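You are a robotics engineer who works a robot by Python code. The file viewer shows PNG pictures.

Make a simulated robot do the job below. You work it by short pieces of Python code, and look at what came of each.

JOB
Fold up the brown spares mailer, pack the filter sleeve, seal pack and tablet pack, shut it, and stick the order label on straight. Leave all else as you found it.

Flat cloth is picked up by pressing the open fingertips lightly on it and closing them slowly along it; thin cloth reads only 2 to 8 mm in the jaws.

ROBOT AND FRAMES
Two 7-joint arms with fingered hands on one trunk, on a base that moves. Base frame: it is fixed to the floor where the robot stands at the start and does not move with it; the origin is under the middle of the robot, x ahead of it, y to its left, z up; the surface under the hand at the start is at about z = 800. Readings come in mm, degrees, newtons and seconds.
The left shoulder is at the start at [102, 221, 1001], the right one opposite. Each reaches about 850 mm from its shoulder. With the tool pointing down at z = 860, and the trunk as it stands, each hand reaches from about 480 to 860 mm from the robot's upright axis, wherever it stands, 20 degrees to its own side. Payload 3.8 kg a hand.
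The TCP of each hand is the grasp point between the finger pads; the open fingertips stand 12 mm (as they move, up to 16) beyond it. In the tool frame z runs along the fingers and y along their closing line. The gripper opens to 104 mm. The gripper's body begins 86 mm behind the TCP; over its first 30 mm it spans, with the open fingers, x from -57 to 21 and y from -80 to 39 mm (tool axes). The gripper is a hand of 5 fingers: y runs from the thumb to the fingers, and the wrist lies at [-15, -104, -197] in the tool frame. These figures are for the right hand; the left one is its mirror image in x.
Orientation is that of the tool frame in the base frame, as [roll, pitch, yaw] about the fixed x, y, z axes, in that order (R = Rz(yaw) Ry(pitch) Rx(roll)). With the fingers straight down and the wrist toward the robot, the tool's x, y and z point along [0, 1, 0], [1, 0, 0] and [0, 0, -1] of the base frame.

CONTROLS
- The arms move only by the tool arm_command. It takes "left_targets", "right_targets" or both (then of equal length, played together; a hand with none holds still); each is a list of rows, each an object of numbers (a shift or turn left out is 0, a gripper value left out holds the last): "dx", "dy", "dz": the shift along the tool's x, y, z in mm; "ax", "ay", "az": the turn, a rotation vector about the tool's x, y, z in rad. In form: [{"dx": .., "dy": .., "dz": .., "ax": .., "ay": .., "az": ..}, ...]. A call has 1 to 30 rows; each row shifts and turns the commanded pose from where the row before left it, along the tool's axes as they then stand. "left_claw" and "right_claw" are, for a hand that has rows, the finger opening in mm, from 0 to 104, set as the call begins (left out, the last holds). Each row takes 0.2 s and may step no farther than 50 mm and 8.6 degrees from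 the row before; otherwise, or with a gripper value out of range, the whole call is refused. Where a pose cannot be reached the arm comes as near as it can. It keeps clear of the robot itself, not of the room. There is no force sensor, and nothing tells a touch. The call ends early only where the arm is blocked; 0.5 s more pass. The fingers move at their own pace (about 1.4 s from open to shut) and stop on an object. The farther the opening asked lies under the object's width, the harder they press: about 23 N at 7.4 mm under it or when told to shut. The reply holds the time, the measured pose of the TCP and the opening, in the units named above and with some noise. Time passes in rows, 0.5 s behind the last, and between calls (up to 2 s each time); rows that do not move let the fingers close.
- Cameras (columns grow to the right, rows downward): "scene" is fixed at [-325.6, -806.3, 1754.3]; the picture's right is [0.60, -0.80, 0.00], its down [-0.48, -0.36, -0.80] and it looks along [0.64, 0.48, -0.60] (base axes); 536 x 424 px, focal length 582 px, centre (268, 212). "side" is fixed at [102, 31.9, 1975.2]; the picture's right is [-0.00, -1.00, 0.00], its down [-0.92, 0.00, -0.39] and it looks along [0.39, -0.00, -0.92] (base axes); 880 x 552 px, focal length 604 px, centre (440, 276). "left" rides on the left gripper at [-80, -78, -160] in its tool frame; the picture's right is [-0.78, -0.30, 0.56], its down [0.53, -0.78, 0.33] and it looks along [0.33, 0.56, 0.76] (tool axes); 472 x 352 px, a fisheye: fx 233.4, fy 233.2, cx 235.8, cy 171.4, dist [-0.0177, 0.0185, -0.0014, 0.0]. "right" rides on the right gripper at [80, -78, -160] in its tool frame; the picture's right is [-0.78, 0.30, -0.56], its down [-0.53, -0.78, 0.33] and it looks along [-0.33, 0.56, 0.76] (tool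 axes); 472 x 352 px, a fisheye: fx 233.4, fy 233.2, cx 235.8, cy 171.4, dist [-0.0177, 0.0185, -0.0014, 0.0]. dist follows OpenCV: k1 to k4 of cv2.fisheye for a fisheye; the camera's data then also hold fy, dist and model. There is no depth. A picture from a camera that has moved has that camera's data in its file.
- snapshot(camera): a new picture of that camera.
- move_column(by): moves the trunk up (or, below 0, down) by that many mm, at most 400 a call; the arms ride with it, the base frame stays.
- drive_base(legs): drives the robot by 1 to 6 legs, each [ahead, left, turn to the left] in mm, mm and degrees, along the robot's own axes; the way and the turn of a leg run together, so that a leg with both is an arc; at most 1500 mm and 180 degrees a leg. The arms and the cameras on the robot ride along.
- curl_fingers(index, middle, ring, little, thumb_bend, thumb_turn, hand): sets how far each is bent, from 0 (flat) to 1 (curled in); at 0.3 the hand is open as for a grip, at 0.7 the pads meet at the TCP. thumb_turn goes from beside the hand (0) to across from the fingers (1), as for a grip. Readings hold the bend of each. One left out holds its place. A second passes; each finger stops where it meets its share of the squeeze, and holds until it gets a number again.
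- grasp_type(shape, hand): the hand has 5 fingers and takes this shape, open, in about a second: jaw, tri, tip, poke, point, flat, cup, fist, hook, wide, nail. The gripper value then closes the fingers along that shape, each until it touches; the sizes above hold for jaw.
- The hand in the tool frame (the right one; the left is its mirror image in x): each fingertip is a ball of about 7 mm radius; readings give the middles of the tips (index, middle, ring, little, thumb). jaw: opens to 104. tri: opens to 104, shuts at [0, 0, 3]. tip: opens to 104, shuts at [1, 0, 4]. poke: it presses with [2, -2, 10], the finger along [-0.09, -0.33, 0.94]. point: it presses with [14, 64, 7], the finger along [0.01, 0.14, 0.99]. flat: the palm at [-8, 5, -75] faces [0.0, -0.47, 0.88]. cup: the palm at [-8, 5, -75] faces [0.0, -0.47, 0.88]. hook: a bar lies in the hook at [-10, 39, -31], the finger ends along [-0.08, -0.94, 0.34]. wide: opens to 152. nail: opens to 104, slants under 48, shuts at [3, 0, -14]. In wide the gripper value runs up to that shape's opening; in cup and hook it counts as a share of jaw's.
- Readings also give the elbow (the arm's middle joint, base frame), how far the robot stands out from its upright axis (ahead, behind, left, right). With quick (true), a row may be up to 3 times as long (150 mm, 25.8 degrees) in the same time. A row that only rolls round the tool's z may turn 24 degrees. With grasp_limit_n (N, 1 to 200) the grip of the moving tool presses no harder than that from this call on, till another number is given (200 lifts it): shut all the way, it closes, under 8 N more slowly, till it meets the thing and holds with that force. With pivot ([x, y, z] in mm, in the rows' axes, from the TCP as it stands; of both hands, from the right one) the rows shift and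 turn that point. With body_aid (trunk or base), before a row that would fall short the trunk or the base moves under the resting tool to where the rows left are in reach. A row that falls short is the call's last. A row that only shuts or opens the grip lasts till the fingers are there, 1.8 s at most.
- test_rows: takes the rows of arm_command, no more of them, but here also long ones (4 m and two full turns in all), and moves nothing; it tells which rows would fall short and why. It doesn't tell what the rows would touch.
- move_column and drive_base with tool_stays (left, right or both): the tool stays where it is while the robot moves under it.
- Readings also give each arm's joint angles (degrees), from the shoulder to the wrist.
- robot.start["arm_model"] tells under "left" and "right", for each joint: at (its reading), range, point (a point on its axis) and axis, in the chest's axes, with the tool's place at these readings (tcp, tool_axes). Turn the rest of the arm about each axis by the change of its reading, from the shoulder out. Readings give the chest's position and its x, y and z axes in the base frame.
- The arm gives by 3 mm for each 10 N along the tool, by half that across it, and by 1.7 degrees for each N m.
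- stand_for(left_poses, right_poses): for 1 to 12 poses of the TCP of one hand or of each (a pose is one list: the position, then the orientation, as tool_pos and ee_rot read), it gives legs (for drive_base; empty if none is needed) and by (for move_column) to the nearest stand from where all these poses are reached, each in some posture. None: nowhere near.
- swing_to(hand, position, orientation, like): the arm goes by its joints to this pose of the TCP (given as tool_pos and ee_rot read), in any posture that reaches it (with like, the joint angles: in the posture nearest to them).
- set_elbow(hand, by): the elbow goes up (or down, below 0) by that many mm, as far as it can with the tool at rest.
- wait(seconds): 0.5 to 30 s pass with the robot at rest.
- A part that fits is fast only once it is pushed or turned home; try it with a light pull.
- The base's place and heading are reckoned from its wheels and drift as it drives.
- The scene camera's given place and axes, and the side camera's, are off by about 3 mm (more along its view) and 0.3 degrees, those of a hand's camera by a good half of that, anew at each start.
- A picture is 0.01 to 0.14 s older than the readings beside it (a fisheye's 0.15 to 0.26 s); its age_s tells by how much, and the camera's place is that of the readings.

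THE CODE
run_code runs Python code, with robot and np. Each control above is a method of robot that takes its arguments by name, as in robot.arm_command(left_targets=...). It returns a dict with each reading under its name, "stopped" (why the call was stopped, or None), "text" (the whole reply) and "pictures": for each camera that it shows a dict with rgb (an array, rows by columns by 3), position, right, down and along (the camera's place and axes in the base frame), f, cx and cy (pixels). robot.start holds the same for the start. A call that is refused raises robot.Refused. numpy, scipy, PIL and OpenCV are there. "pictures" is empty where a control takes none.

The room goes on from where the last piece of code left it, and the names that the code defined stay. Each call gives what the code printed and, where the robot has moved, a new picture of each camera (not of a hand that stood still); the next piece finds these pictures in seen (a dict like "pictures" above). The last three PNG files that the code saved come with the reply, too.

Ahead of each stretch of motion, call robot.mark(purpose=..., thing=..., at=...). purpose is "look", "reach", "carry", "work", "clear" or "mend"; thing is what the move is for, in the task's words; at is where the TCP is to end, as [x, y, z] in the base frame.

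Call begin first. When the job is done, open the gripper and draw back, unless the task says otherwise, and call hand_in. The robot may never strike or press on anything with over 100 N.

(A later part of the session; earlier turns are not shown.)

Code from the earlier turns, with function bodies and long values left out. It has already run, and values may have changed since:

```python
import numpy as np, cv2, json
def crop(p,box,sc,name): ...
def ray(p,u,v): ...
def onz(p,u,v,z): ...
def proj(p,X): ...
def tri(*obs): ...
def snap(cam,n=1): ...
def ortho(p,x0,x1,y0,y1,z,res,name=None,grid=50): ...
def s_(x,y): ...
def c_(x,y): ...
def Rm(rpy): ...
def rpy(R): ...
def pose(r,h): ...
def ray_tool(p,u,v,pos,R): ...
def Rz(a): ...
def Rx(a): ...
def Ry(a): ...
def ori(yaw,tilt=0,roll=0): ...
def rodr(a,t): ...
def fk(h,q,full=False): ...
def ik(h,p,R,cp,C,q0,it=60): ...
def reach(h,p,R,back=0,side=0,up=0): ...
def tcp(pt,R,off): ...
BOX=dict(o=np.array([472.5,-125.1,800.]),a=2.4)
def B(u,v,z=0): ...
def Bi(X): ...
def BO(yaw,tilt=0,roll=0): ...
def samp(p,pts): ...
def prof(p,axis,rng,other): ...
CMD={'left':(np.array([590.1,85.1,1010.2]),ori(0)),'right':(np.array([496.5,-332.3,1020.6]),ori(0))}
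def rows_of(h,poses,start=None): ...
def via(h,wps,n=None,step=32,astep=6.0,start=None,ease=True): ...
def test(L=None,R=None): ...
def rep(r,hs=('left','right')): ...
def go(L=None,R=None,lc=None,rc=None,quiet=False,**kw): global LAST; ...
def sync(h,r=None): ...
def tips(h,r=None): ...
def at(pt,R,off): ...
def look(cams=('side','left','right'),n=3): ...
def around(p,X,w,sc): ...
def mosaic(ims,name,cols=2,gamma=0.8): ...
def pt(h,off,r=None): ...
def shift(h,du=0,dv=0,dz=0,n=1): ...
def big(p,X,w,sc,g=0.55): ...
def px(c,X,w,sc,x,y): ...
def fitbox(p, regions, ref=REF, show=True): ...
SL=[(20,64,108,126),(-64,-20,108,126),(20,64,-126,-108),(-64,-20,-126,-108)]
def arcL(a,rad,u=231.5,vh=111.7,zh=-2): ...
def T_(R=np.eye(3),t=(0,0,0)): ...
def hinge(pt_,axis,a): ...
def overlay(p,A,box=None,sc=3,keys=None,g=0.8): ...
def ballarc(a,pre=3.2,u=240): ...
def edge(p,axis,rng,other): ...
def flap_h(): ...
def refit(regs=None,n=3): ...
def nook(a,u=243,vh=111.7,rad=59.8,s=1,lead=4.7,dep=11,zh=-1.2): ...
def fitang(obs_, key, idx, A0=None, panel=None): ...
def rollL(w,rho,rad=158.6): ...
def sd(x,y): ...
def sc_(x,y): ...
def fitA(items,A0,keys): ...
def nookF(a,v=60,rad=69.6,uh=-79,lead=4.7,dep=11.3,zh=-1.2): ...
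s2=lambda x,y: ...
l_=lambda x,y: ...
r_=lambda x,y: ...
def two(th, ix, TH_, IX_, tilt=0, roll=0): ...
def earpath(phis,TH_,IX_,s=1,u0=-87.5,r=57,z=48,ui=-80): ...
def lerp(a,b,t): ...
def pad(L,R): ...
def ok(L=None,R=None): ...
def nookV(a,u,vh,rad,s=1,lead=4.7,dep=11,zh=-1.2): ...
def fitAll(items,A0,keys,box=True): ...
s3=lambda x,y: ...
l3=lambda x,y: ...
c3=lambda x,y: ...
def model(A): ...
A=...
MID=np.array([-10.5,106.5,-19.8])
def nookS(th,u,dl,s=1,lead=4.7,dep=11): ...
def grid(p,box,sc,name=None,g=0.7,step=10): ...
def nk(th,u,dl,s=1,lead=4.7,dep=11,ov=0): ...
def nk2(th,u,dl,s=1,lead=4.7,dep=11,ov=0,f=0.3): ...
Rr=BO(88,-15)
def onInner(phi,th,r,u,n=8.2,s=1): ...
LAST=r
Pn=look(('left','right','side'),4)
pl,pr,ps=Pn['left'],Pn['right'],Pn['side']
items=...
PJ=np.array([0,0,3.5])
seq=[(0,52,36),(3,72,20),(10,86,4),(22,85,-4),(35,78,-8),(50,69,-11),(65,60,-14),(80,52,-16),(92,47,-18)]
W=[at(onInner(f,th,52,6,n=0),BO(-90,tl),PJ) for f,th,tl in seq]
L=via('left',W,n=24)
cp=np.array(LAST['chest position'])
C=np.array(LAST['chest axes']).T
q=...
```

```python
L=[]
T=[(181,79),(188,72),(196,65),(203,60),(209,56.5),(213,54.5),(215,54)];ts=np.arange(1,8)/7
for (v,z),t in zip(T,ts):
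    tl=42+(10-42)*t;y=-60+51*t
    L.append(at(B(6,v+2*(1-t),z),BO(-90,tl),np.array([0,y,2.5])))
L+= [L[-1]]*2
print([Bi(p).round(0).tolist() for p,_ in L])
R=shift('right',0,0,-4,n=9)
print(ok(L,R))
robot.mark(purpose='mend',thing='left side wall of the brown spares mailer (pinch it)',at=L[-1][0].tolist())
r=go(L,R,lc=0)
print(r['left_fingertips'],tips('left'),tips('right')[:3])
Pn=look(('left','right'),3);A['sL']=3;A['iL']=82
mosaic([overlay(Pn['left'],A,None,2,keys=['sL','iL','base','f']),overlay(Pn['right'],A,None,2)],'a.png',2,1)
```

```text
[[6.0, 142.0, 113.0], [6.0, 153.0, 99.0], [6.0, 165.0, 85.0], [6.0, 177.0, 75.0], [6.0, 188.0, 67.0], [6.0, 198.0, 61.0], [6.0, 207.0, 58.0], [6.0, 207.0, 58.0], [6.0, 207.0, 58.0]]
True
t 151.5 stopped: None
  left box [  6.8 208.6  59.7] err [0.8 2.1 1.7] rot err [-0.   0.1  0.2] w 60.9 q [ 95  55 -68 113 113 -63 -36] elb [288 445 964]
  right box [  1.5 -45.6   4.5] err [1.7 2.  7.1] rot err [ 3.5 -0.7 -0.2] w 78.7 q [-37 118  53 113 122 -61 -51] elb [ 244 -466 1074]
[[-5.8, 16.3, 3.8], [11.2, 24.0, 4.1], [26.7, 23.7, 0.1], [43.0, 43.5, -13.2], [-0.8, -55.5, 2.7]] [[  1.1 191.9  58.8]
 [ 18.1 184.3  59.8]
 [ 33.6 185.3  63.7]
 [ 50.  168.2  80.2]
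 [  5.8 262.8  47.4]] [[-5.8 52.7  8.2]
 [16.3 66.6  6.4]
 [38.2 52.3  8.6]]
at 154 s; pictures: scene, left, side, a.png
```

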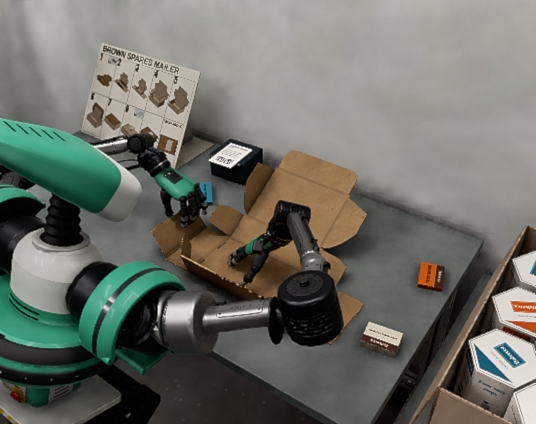

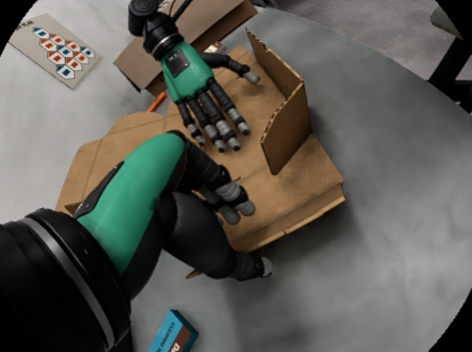

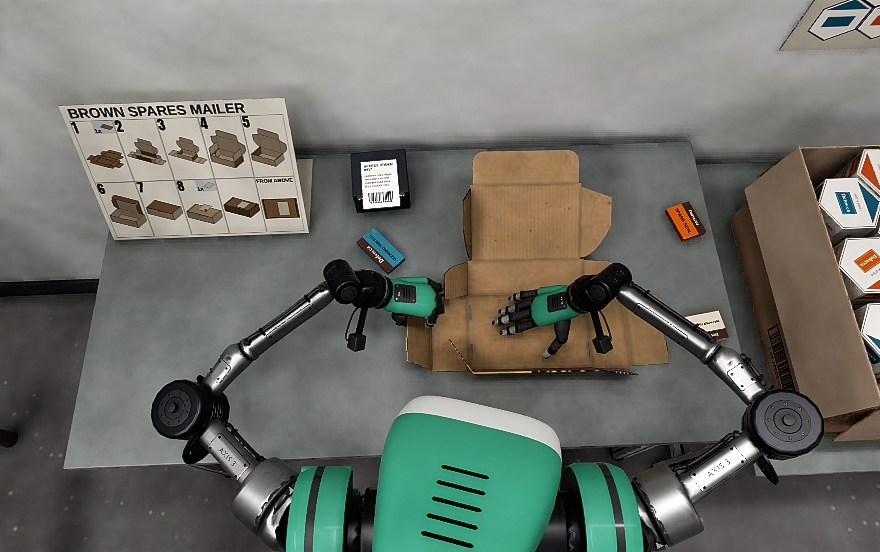

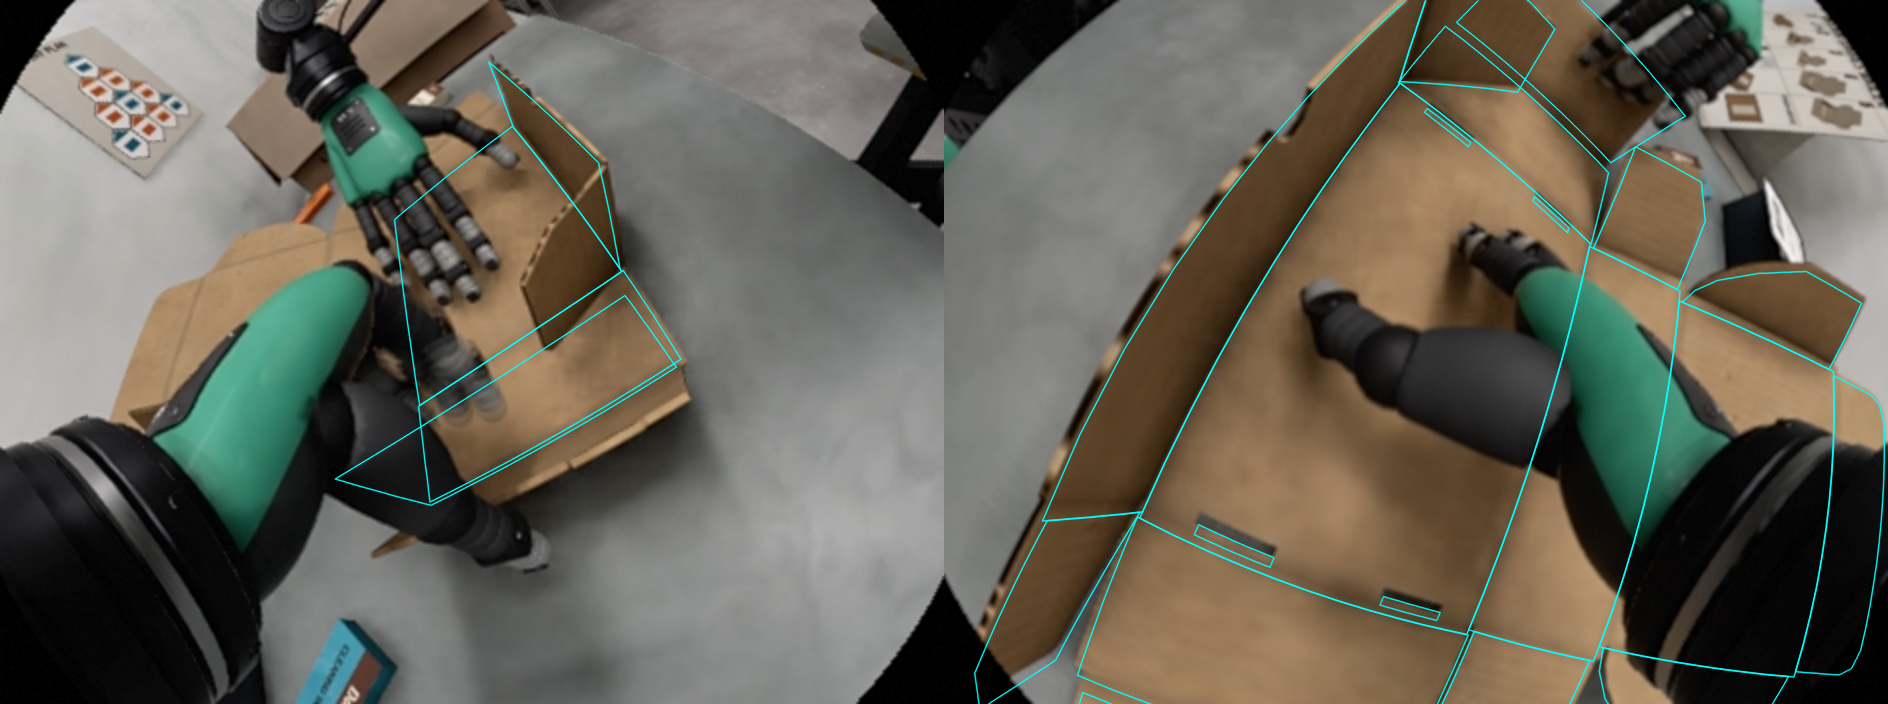

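```python
def now():
    global LAST
    r=robot.snapshot(camera='left')
    if 'left_fingertips' in r: LAST=r
    return r
r=now();print([k for k in r]);print(r.get('t'),r.get('left_fingertips'),r.get('left_bend'),r.get('left_width'))
Pn=look(('left','right'),2)
mosaic([grid(Pn['left'],(130,100,380,320),3.6),grid(Pn['right'],(220,0,470,220),3.6)],'a.png',2,1)
```

```text
['stopped', 'text', 'taken', 'pictures']
None None None None
at 155 s; pictures: a.png
```

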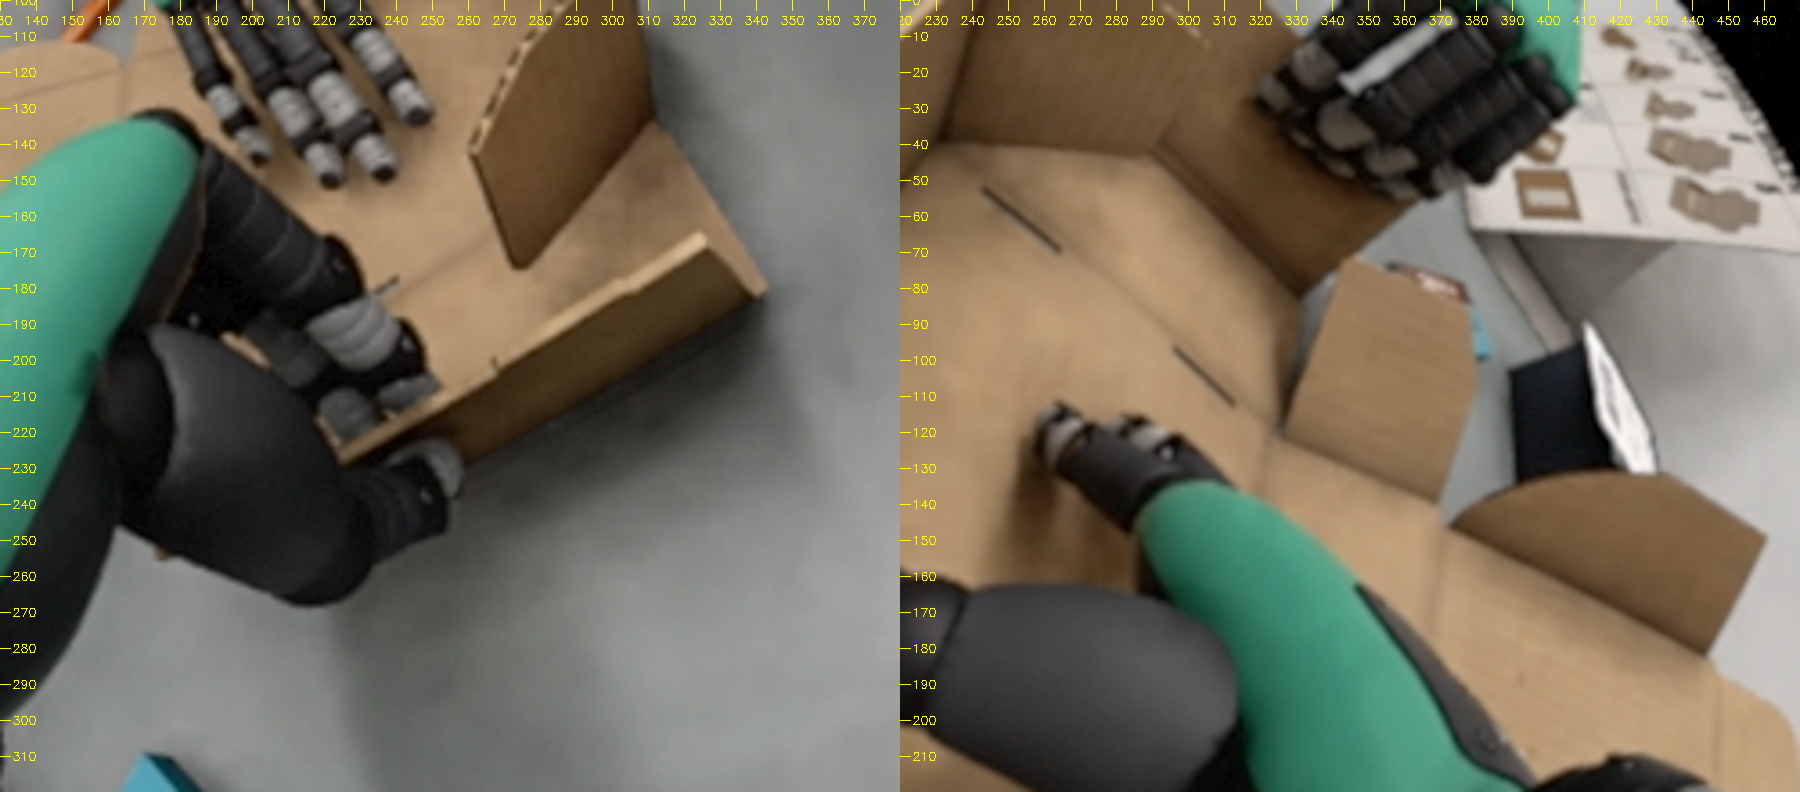

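```python
import re,ast
def ftips(h):
    r=robot.test_rows(**{h+'_targets':[{'dx':0.0}]})
    m=re.search(r'\(base frame\): (\[\[.*?\]\])',r['text']);return np.array([Bi(x) for x in ast.literal_eval(m.group(1))])
T_=ftips('left');print(T_)
p,R_=CMD['left'];print([(R_.T@(B(*t)-p)).round(1).tolist() for t in T_])
pl=Pn['left']
items=[((pl,130+703/3.6,100+233/3.6),'iL',1),((pl,130+767/3.6,100+290/3.6),'sL',1),((Pn['right'],220+(1300-900)/3.6,298/3.6),'iL',3)]
A2=fitAll(items,dict(A,sL=3,iL=78),['sL','iL'],box=False)
```

```text
[[  1.1 208.9  56. ]
 [ 15.1 207.6  56. ]
 [ 34.1 207.1  58. ]
 [ 50.1 205.7  71. ]
 [  5.4 221.8  54. ]]
[[-4.9, -2.7, 1.6], [9.1, -1.4, 1.8], [28.1, -0.6, -0.1], [44.1, 3.1, -12.6], [-0.6, -15.7, 1.3]]
Traceback (most recent call last):
  File "code63", line 9, in model
    return _m2(A)
  File "code62", line 4, in model
    O=_model(A)
  File "code22", line 10, in model
    F=hinge((-79,0,0),(0,1,0),g('f'));K=hinge((79,0,0),(0,-1,0),g('b'))
  File "code22", line 5, in hinge
    R=rodr(np.array(axis,float),np.radians(a));p=np.array(pt_,float);return T_(R,p-R@p)
                                                                            ~~^^^^^^^^^
TypeError: 'numpy.ndarray' object is not callable
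at 155 s; pictures: scene, left, side
```

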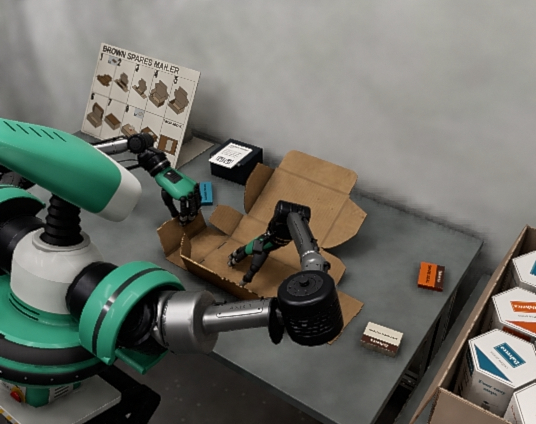

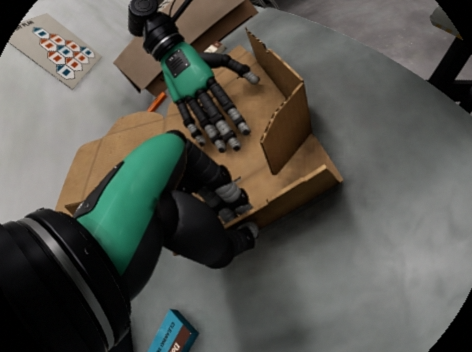

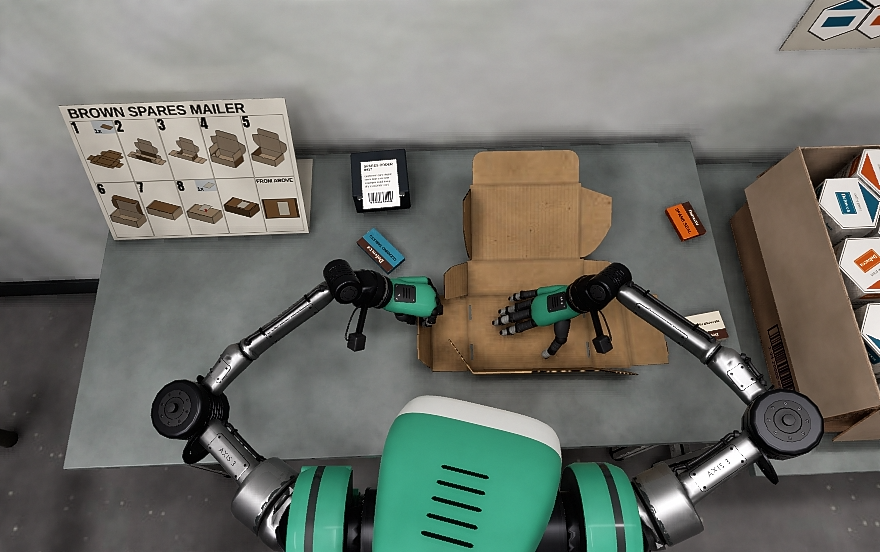

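```python
def T_(R,t):
    M=np.eye(4);M[:3,:3]=R;M[:3,3]=t;return M
A2=fitAll(items,dict(A,sL=3,iL=78),['sL','iL'],box=False)
PJ=np.array([0,-8,1.5])
seq=[(6,79,5),(13,82,0),(22,81,-4),(32,77,-7),(42,72,-10),(52,66,-12)]
L=[at(onInner(f,th,53.5,6,n=0),BO(-90,tl),PJ) for f,th,tl in seq]
print([Bi(p+R_@PJ).round(0).tolist() for p,R_ in L])
robot.mark(purpose='work',thing='left side wall of the brown spares mailer',at=L[-1][0].tolist())
r=go(L)
print(r['left_fingertips'],tips('left'),tips('right')[1],pose(r,'right')[0]-CMD['right'][0])
Pn=look(('left','right'),3);A['sL']=50;A['iL']=66
mosaic([overlay(Pn['left'],A,None,2,keys=['sL','iL','base','f']),overlay(Pn['right'],A,None,2)],'a.png',2,1)
```

```text
{'o': array([ 477. , -149.9,  800. ]), 'a': 1.4} {'dL': 76, 'b': 26, 'l': 7, 'f': 73, 'efL': 56, 'efR': -8, 'ebL': 45, 'iL': 75.1, 'sL': -0.2} res [-1.3  0.6 -1.6  0.7 -0.2 -0.5]
[[6.0, 206.0, 65.0], [6.0, 194.0, 74.0], [6.0, 182.0, 85.0], [6.0, 170.0, 95.0], [6.0, 157.0, 104.0], [6.0, 144.0, 111.0]]
t 156.3 stopped: None
  left box [  5.1 135.5 110.2] err [-0.9 -0.1 -0.5] rot err [ 0.4 -0.1  0. ] w 0.0 q [113  29 -74 100 103 -83 -16] elb [ 372  336 1026]
[[-5.8, -2.8, 1.9], [8.7, -2.2, 3.0], [27.4, -0.1, 0.6], [42.9, 1.6, -11.8], [-0.7, -14.8, 0.7]] [[ -0.7 138.7 108.9]
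 [ 13.8 138.3 107.8]
 [ 32.5 135.7 109.7]
 [ 48.  131.4 121.5]
 [  4.4 150.1 112.7]] [16.3 66.9  6.4] [1.7 2.3 7.1]
at 156 s; pictures: scene, left, side, a.png
```

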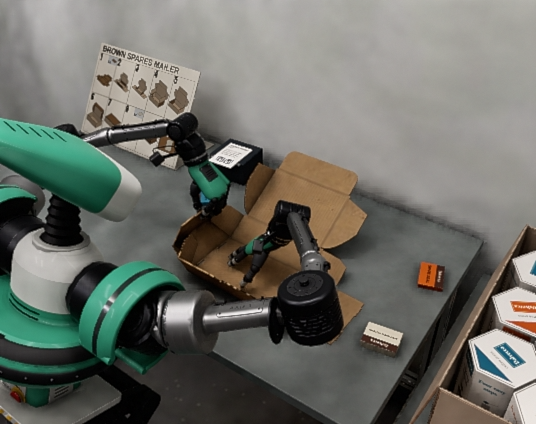

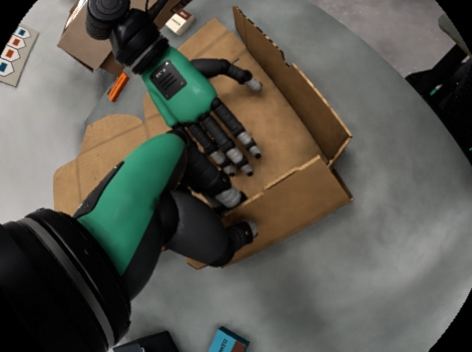

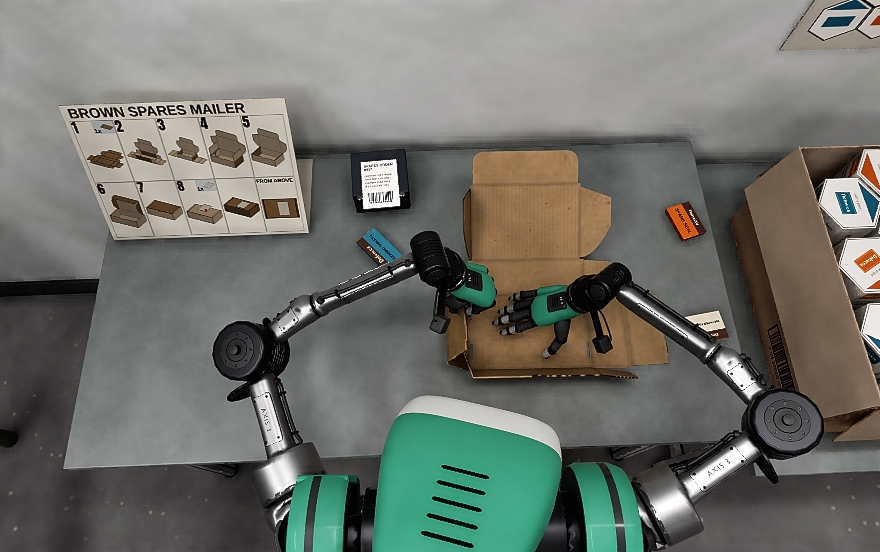

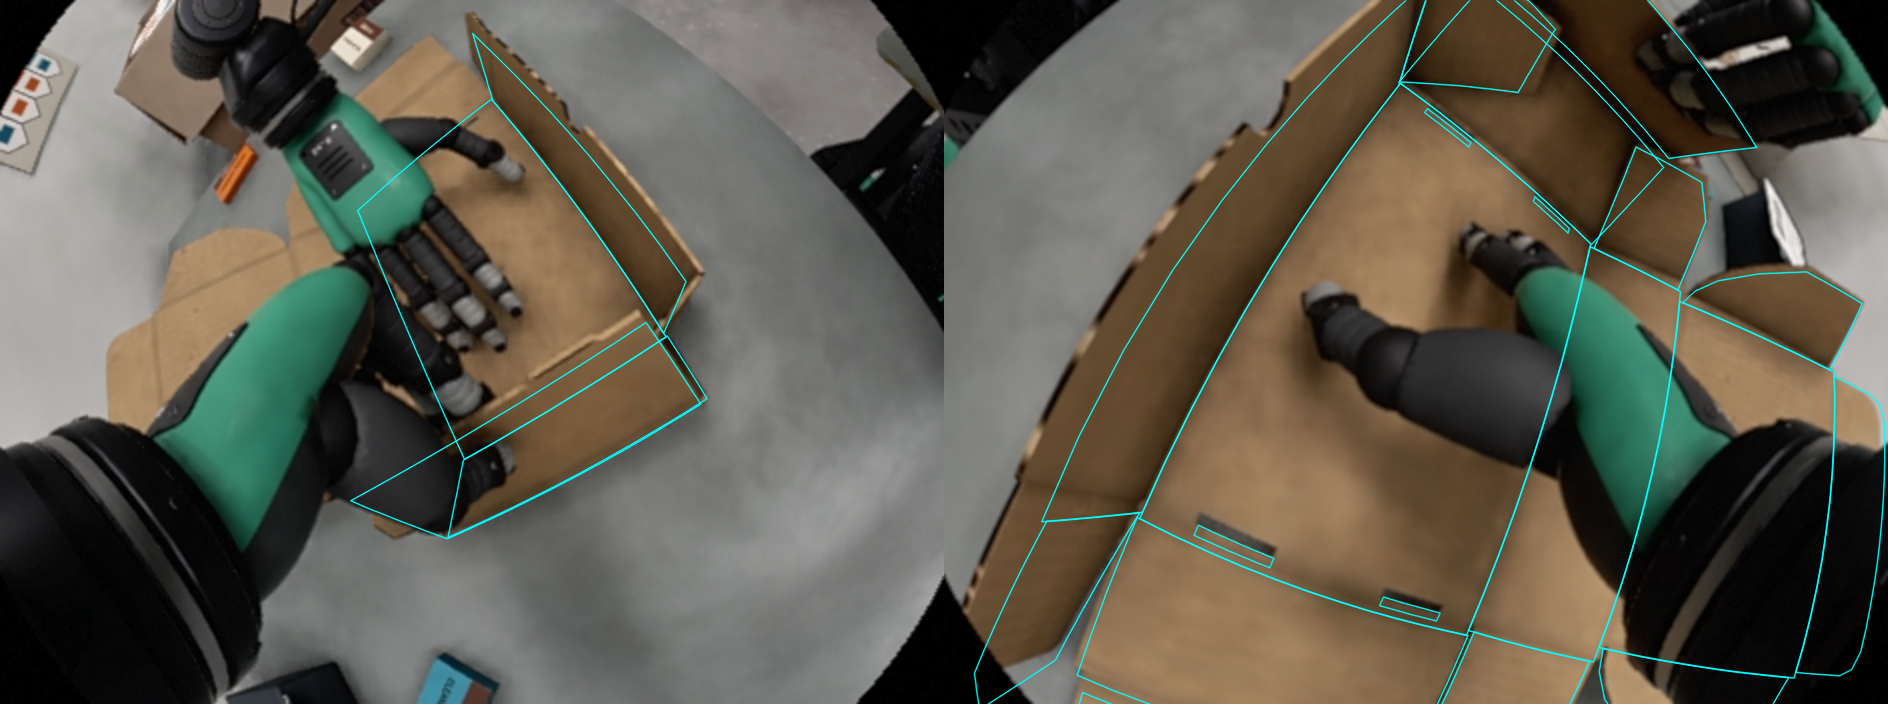

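```python
seq=[(61,61,-14),(70,55,-16),(79,50,-18),(87,46,-19),(94,43,-20)]
L=[at(onInner(f,th,53.5,6,n=0),BO(-90,tl),PJ) for f,th,tl in seq]
print([Bi(p+R_@PJ).round(0).tolist() for p,R_ in L],ok(L))
r=go(L)
print(r['left_fingertips'],tips('left')[[0,4]],tips('right')[1],pose(r,'right')[0]-CMD['right'][0])
Pn=look(('left','right'),3);A['sL']=92;A['iL']=45;A['efL']=92;A['ebL']=92;A['f']=66
mosaic([overlay(Pn['left'],A,None,2,keys=['sL','iL','base','f','efL']),overlay(Pn['right'],A,None,2)],'a.png',2,1)
```

```text
[[6.0, 130.0, 115.0], [6.0, 117.0, 119.0], [6.0, 102.0, 119.0], [6.0, 88.0, 118.0], [6.0, 76.0, 115.0]] True
t 157.8 stopped: None
  left box [  5.1  69.6 115.3] err [-0.9  1.9  1.7] rot err [ 0.6 -0.2 -0.2] w 0.0 q [118  11 -78  85 101 -88 -13] elb [ 389  249 1053]
[[-6.3, -3.2, 2.1], [10.6, -3.1, 3.5], [27.4, -0.1, 0.6], [42.9, 1.6, -11.8], [-0.7, -14.8, 0.7]] [[ -1.2  73.4 114.4]
 [  4.5  83.7 119.8]] [16.5 66.8  6.6] [1.5 2.3 7.3]
at 158 s; pictures: scene, left, side, a.png
```

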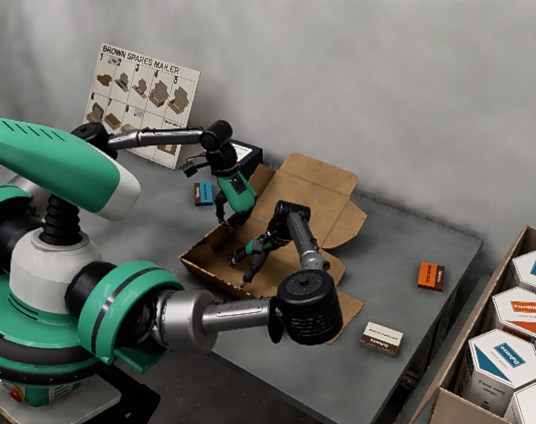

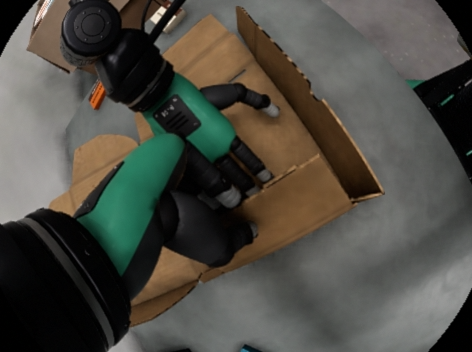

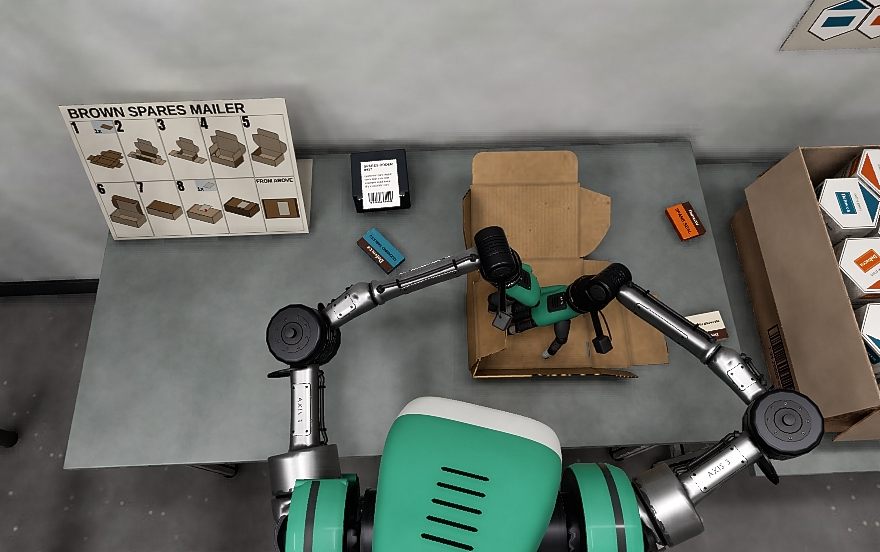

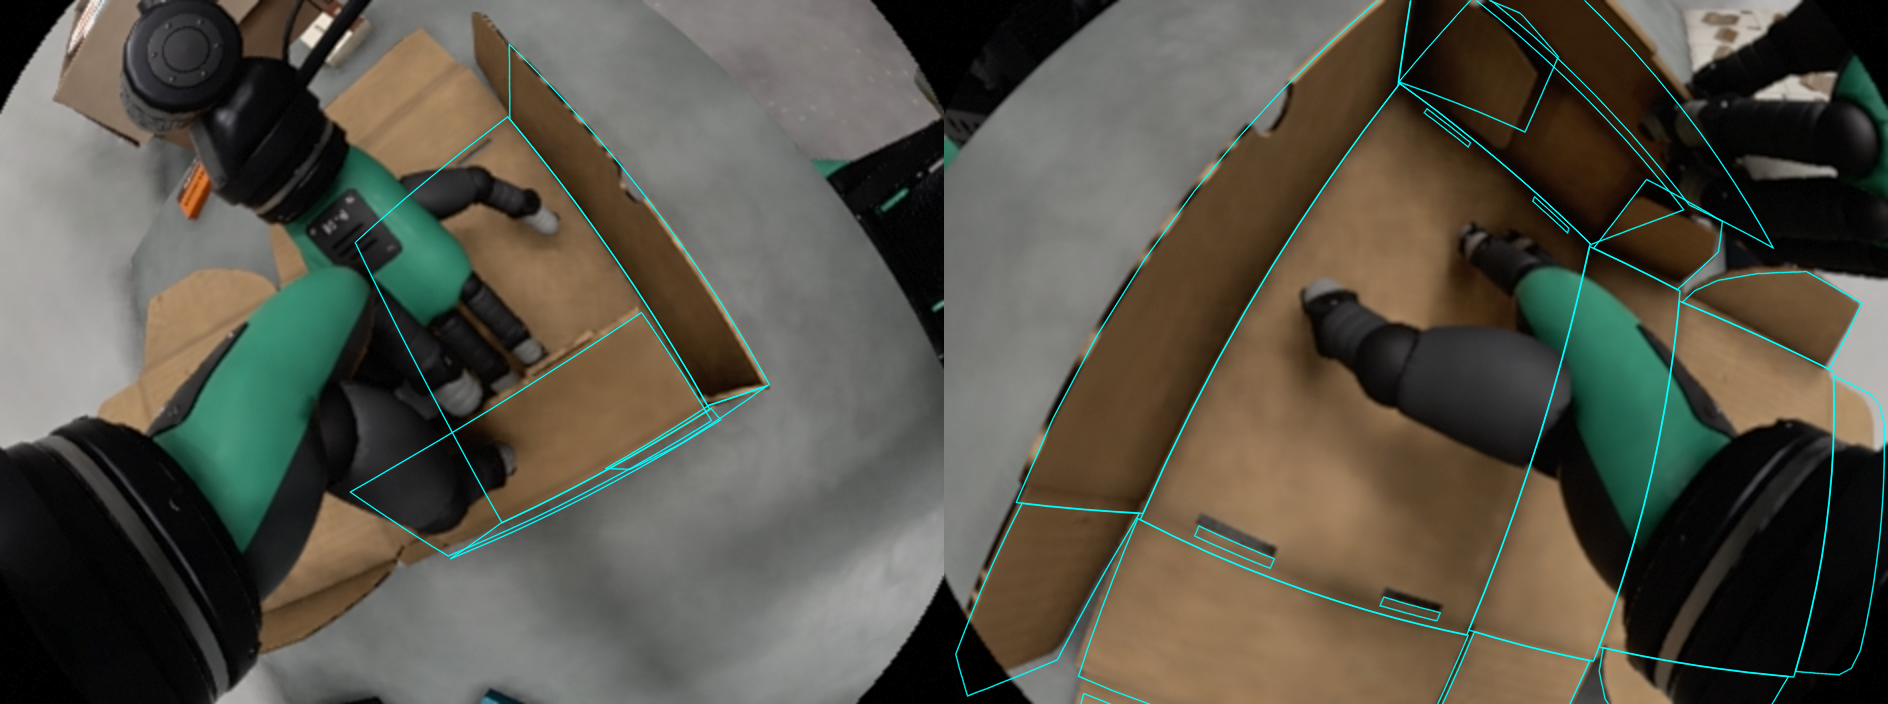

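```python
IXr=np.array([6,59,3.]);THr=np.array([0,-60,2.])
seq=[(86,45,-18),(76,46,-14),(66,46,-10),(56,46,-6),(48,46,-3),(45,46,-2)]
L=[at(onInner(f,th,53.5,6,n=0),BO(-90,tl),PJ) for f,th,tl in seq]
Rh=BO(6,-12,10)
hov=at(B(160,-177,88),Rh,IXr)
R=[CMD['right']]*4+[at(B(14,60,3),Rr,MID),at(B(14,58,18),Rr,MID)]+via('right',[(B(25,-90,65),BO(62,-14,3)),hov],start=at(B(14,58,18),Rr,MID),astep=7.5,step=40)
print(len(R),ok(L,R))
robot.mark(purpose='reach',thing='back wall of the brown spares mailer (right ear)',at=at(B(156,-177,16),Rh,IXr)[0].tolist())
r=go(L,R)
r=robot.grasp_type(shape='jaw',hand='right');LAST=r
R=via('right',[at(B(158,-177,40),Rh,IXr),at(B(156,-177,17),Rh,IXr)],n=5)
r=go(None,R)
print(r['right_fingertips'],tips('right'))
Pn=look(('left','right','side'),3);A.update(sL=45,iL=46,efL=68,ebL=58,f=66)
mosaic([overlay(Pn['left'],A,None,2,keys=['sL','iL','base','f','efL']),overlay(Pn['right'],A,None,2)],'a.png',2,1)
overlay(Pn['side'],A,(420,140,700,400),3.5).save('b.png')
```

```text
20 True
t 162.8 stopped: None
  left box [  6.7 170.5 111.6] err [ 0.6  1.9 -0.4] rot err [-0.   0.1 -0.1] w 0.0 q [107  41 -70 107 107 -76 -22] elb [ 342  390 1005]
  right box [ 103.8 -187.8  104.4] err [0.1 1.6 2.3] rot err [-0.1 -0.1 -0.1] w 79.2 q [-20 116  43  92 113 -64  16] elb [ 211 -478 1100]
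t 165.4 stopped: None
  right box [  98.8 -188.1   31.8] err [-1.   1.3  0.7] rot err [ 0.   0.  -0.2] w 95.6 q [-24 113  39  96 108 -55  17] elb [ 210 -484 1082]
[[6.8, 59.8, 3.0], [-10.6, 58.4, 3.8], [-26.4, 59.9, 0.9], [-42.7, 56.5, -18.4], [1.1, -59.0, 0.4]] [[ 155.8 -175.    17.6]
 [ 155.4 -192.1   14.2]
 [ 158.5 -208.    14. ]
 [ 160.5 -227.3   30.5]
 [  41.2 -192.8   43.9]]
at 168 s; pictures: scene, right, left, side, a.png, b.png
```

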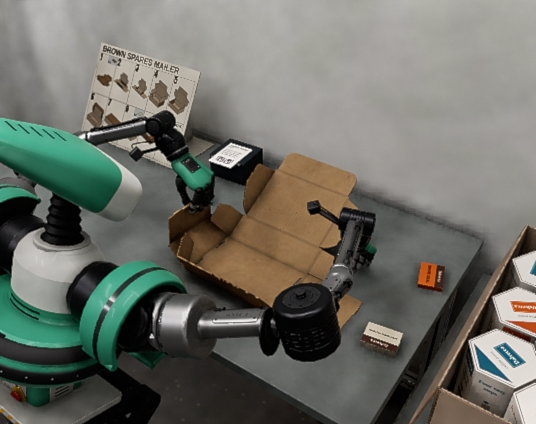

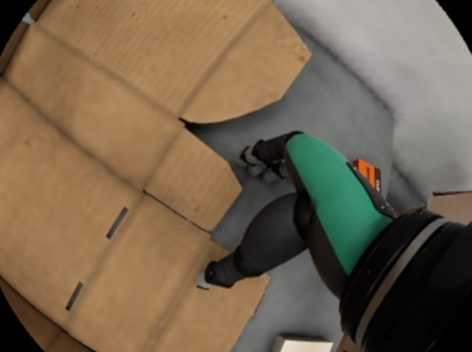

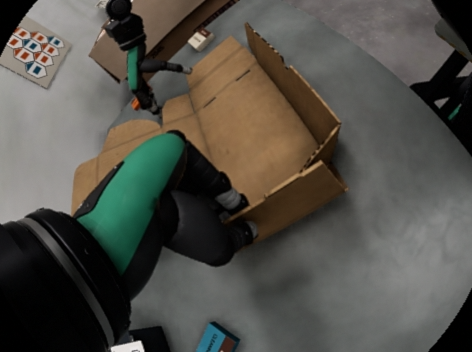

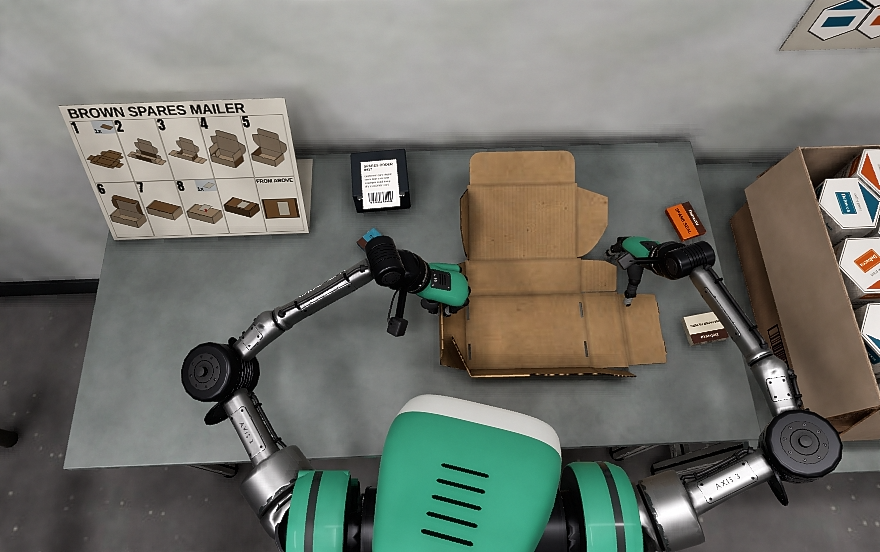

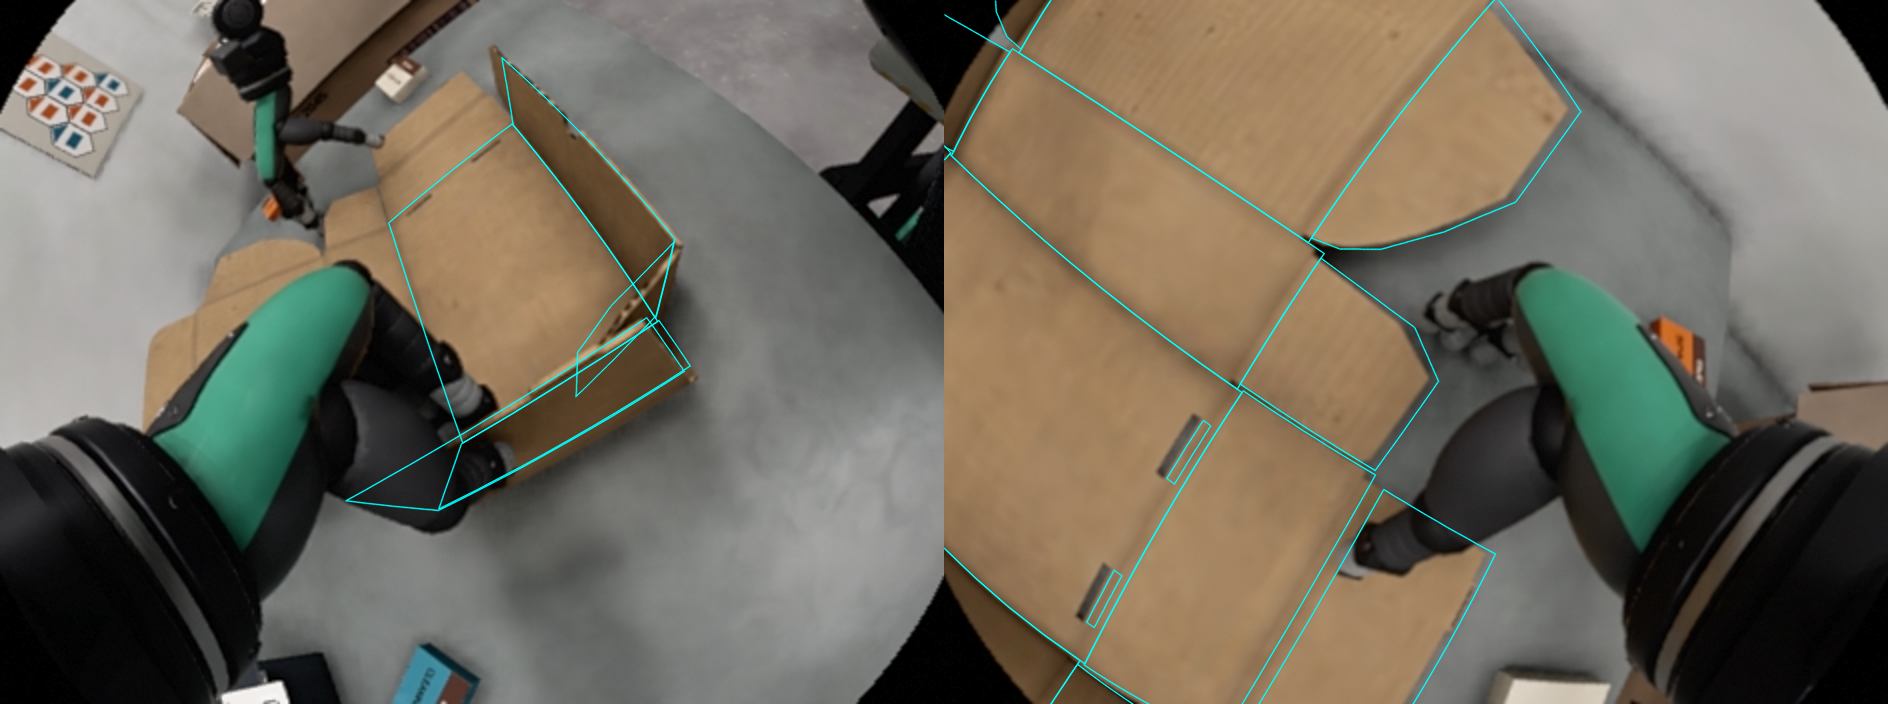

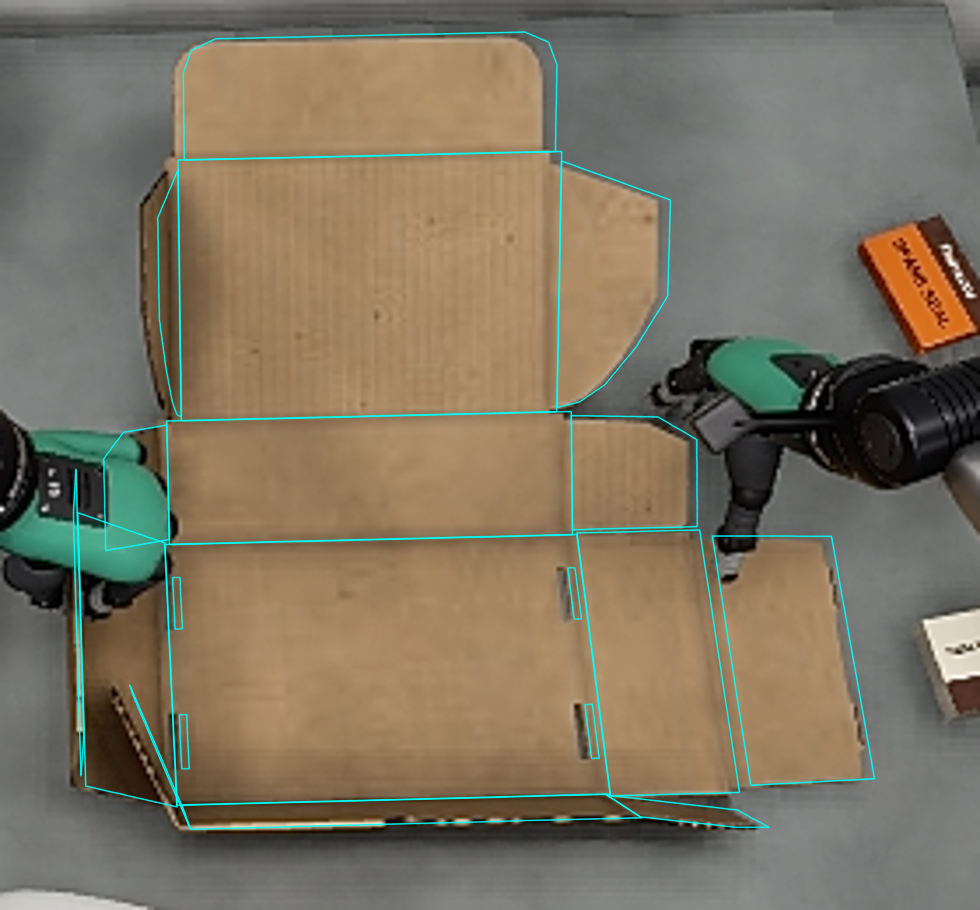

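```python
x=fitbox(Pn['side'],[SL[0],SL[1],SL[2],SL[3],(-90,90,-285,-265),(-90,-70,-270,-210)])
BOX['o'][:2]=x[:2];BOX['a']=x[2]
print(tips('right')[0])
def earE(b,v,s=68):
    a=np.radians(b);return B(79+s*np.cos(a)+2.3*np.sin(a),v,s*np.sin(a)-2.3*np.cos(a))
R=[at(B(152,-172,14.5),BO(6,-12,9),IXr)]
for b,tl,ro,sz in ((27,-12,9,-10),(32,-10,10,-11),(39,-5,11,-12),(46,0,12,-13),(53,6,13,-14),(60,11,14,-15),(65,15,14,-16)):
    R.append(at(earE(b,-172),BO(6,tl,ro),np.array([7,53.5,sz])))
print([Bi(p+R_@IXr).round(0).tolist() for p,R_ in R],[Bi(p+R_@THr).round(0).tolist() for p,R_ in R],ok(None,R))
robot.mark(purpose='work',thing='back wall of the brown spares mailer',at=R[-1][0].tolist())
r=go(None,R)
print(tips('right'))
Pn=look(('left','right','side'),3);A.update(b=65,sL=42,iL=50,ebL=66)
mosaic([overlay(Pn['left'],A,None,2),overlay(Pn['right'],A,None,2)],'a.png',2,1)
overlay(Pn['side'],A,(420,140,700,400),3.5).save('b.png')
```

```text
box fit [473.6, -145.06, 2.11] rms 0.41
[ 156.9 -181.9   17.6]
[[152.0, -172.0, 14.0], [143.0, -171.0, 15.0], [141.0, -170.0, 19.0], [137.0, -170.0, 26.0], [133.0, -169.0, 31.0], [129.0, -168.0, 37.0], [123.0, -168.0, 41.0], [120.0, -167.0, 44.0]] [[37.0, -190.0, 39.0], [28.0, -189.0, 40.0], [25.0, -189.0, 40.0], [20.0, -188.0, 36.0], [15.0, -188.0, 31.0], [12.0, -187.0, 24.0], [8.0, -186.0, 18.0], [6.0, -185.0, 13.0]] True
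t 172.7 stopped: None
  right box [  62.9 -179.5   32.2] err [-0.2  0.4  2. ] rot err [-0.  -0.4 -0.2] w 95.6 q [-16  77  37 122  79 -43  20] elb [  91 -513  949]
[[ 119.9 -166.3   46.8]
 [ 121.6 -182.9   41.7]
 [ 124.9 -198.7   41.1]
 [ 119.3 -220.1   55.2]
 [   6.3 -184.1   16.5]]
at 176 s; pictures: scene, right, side, a.png, b.png
```

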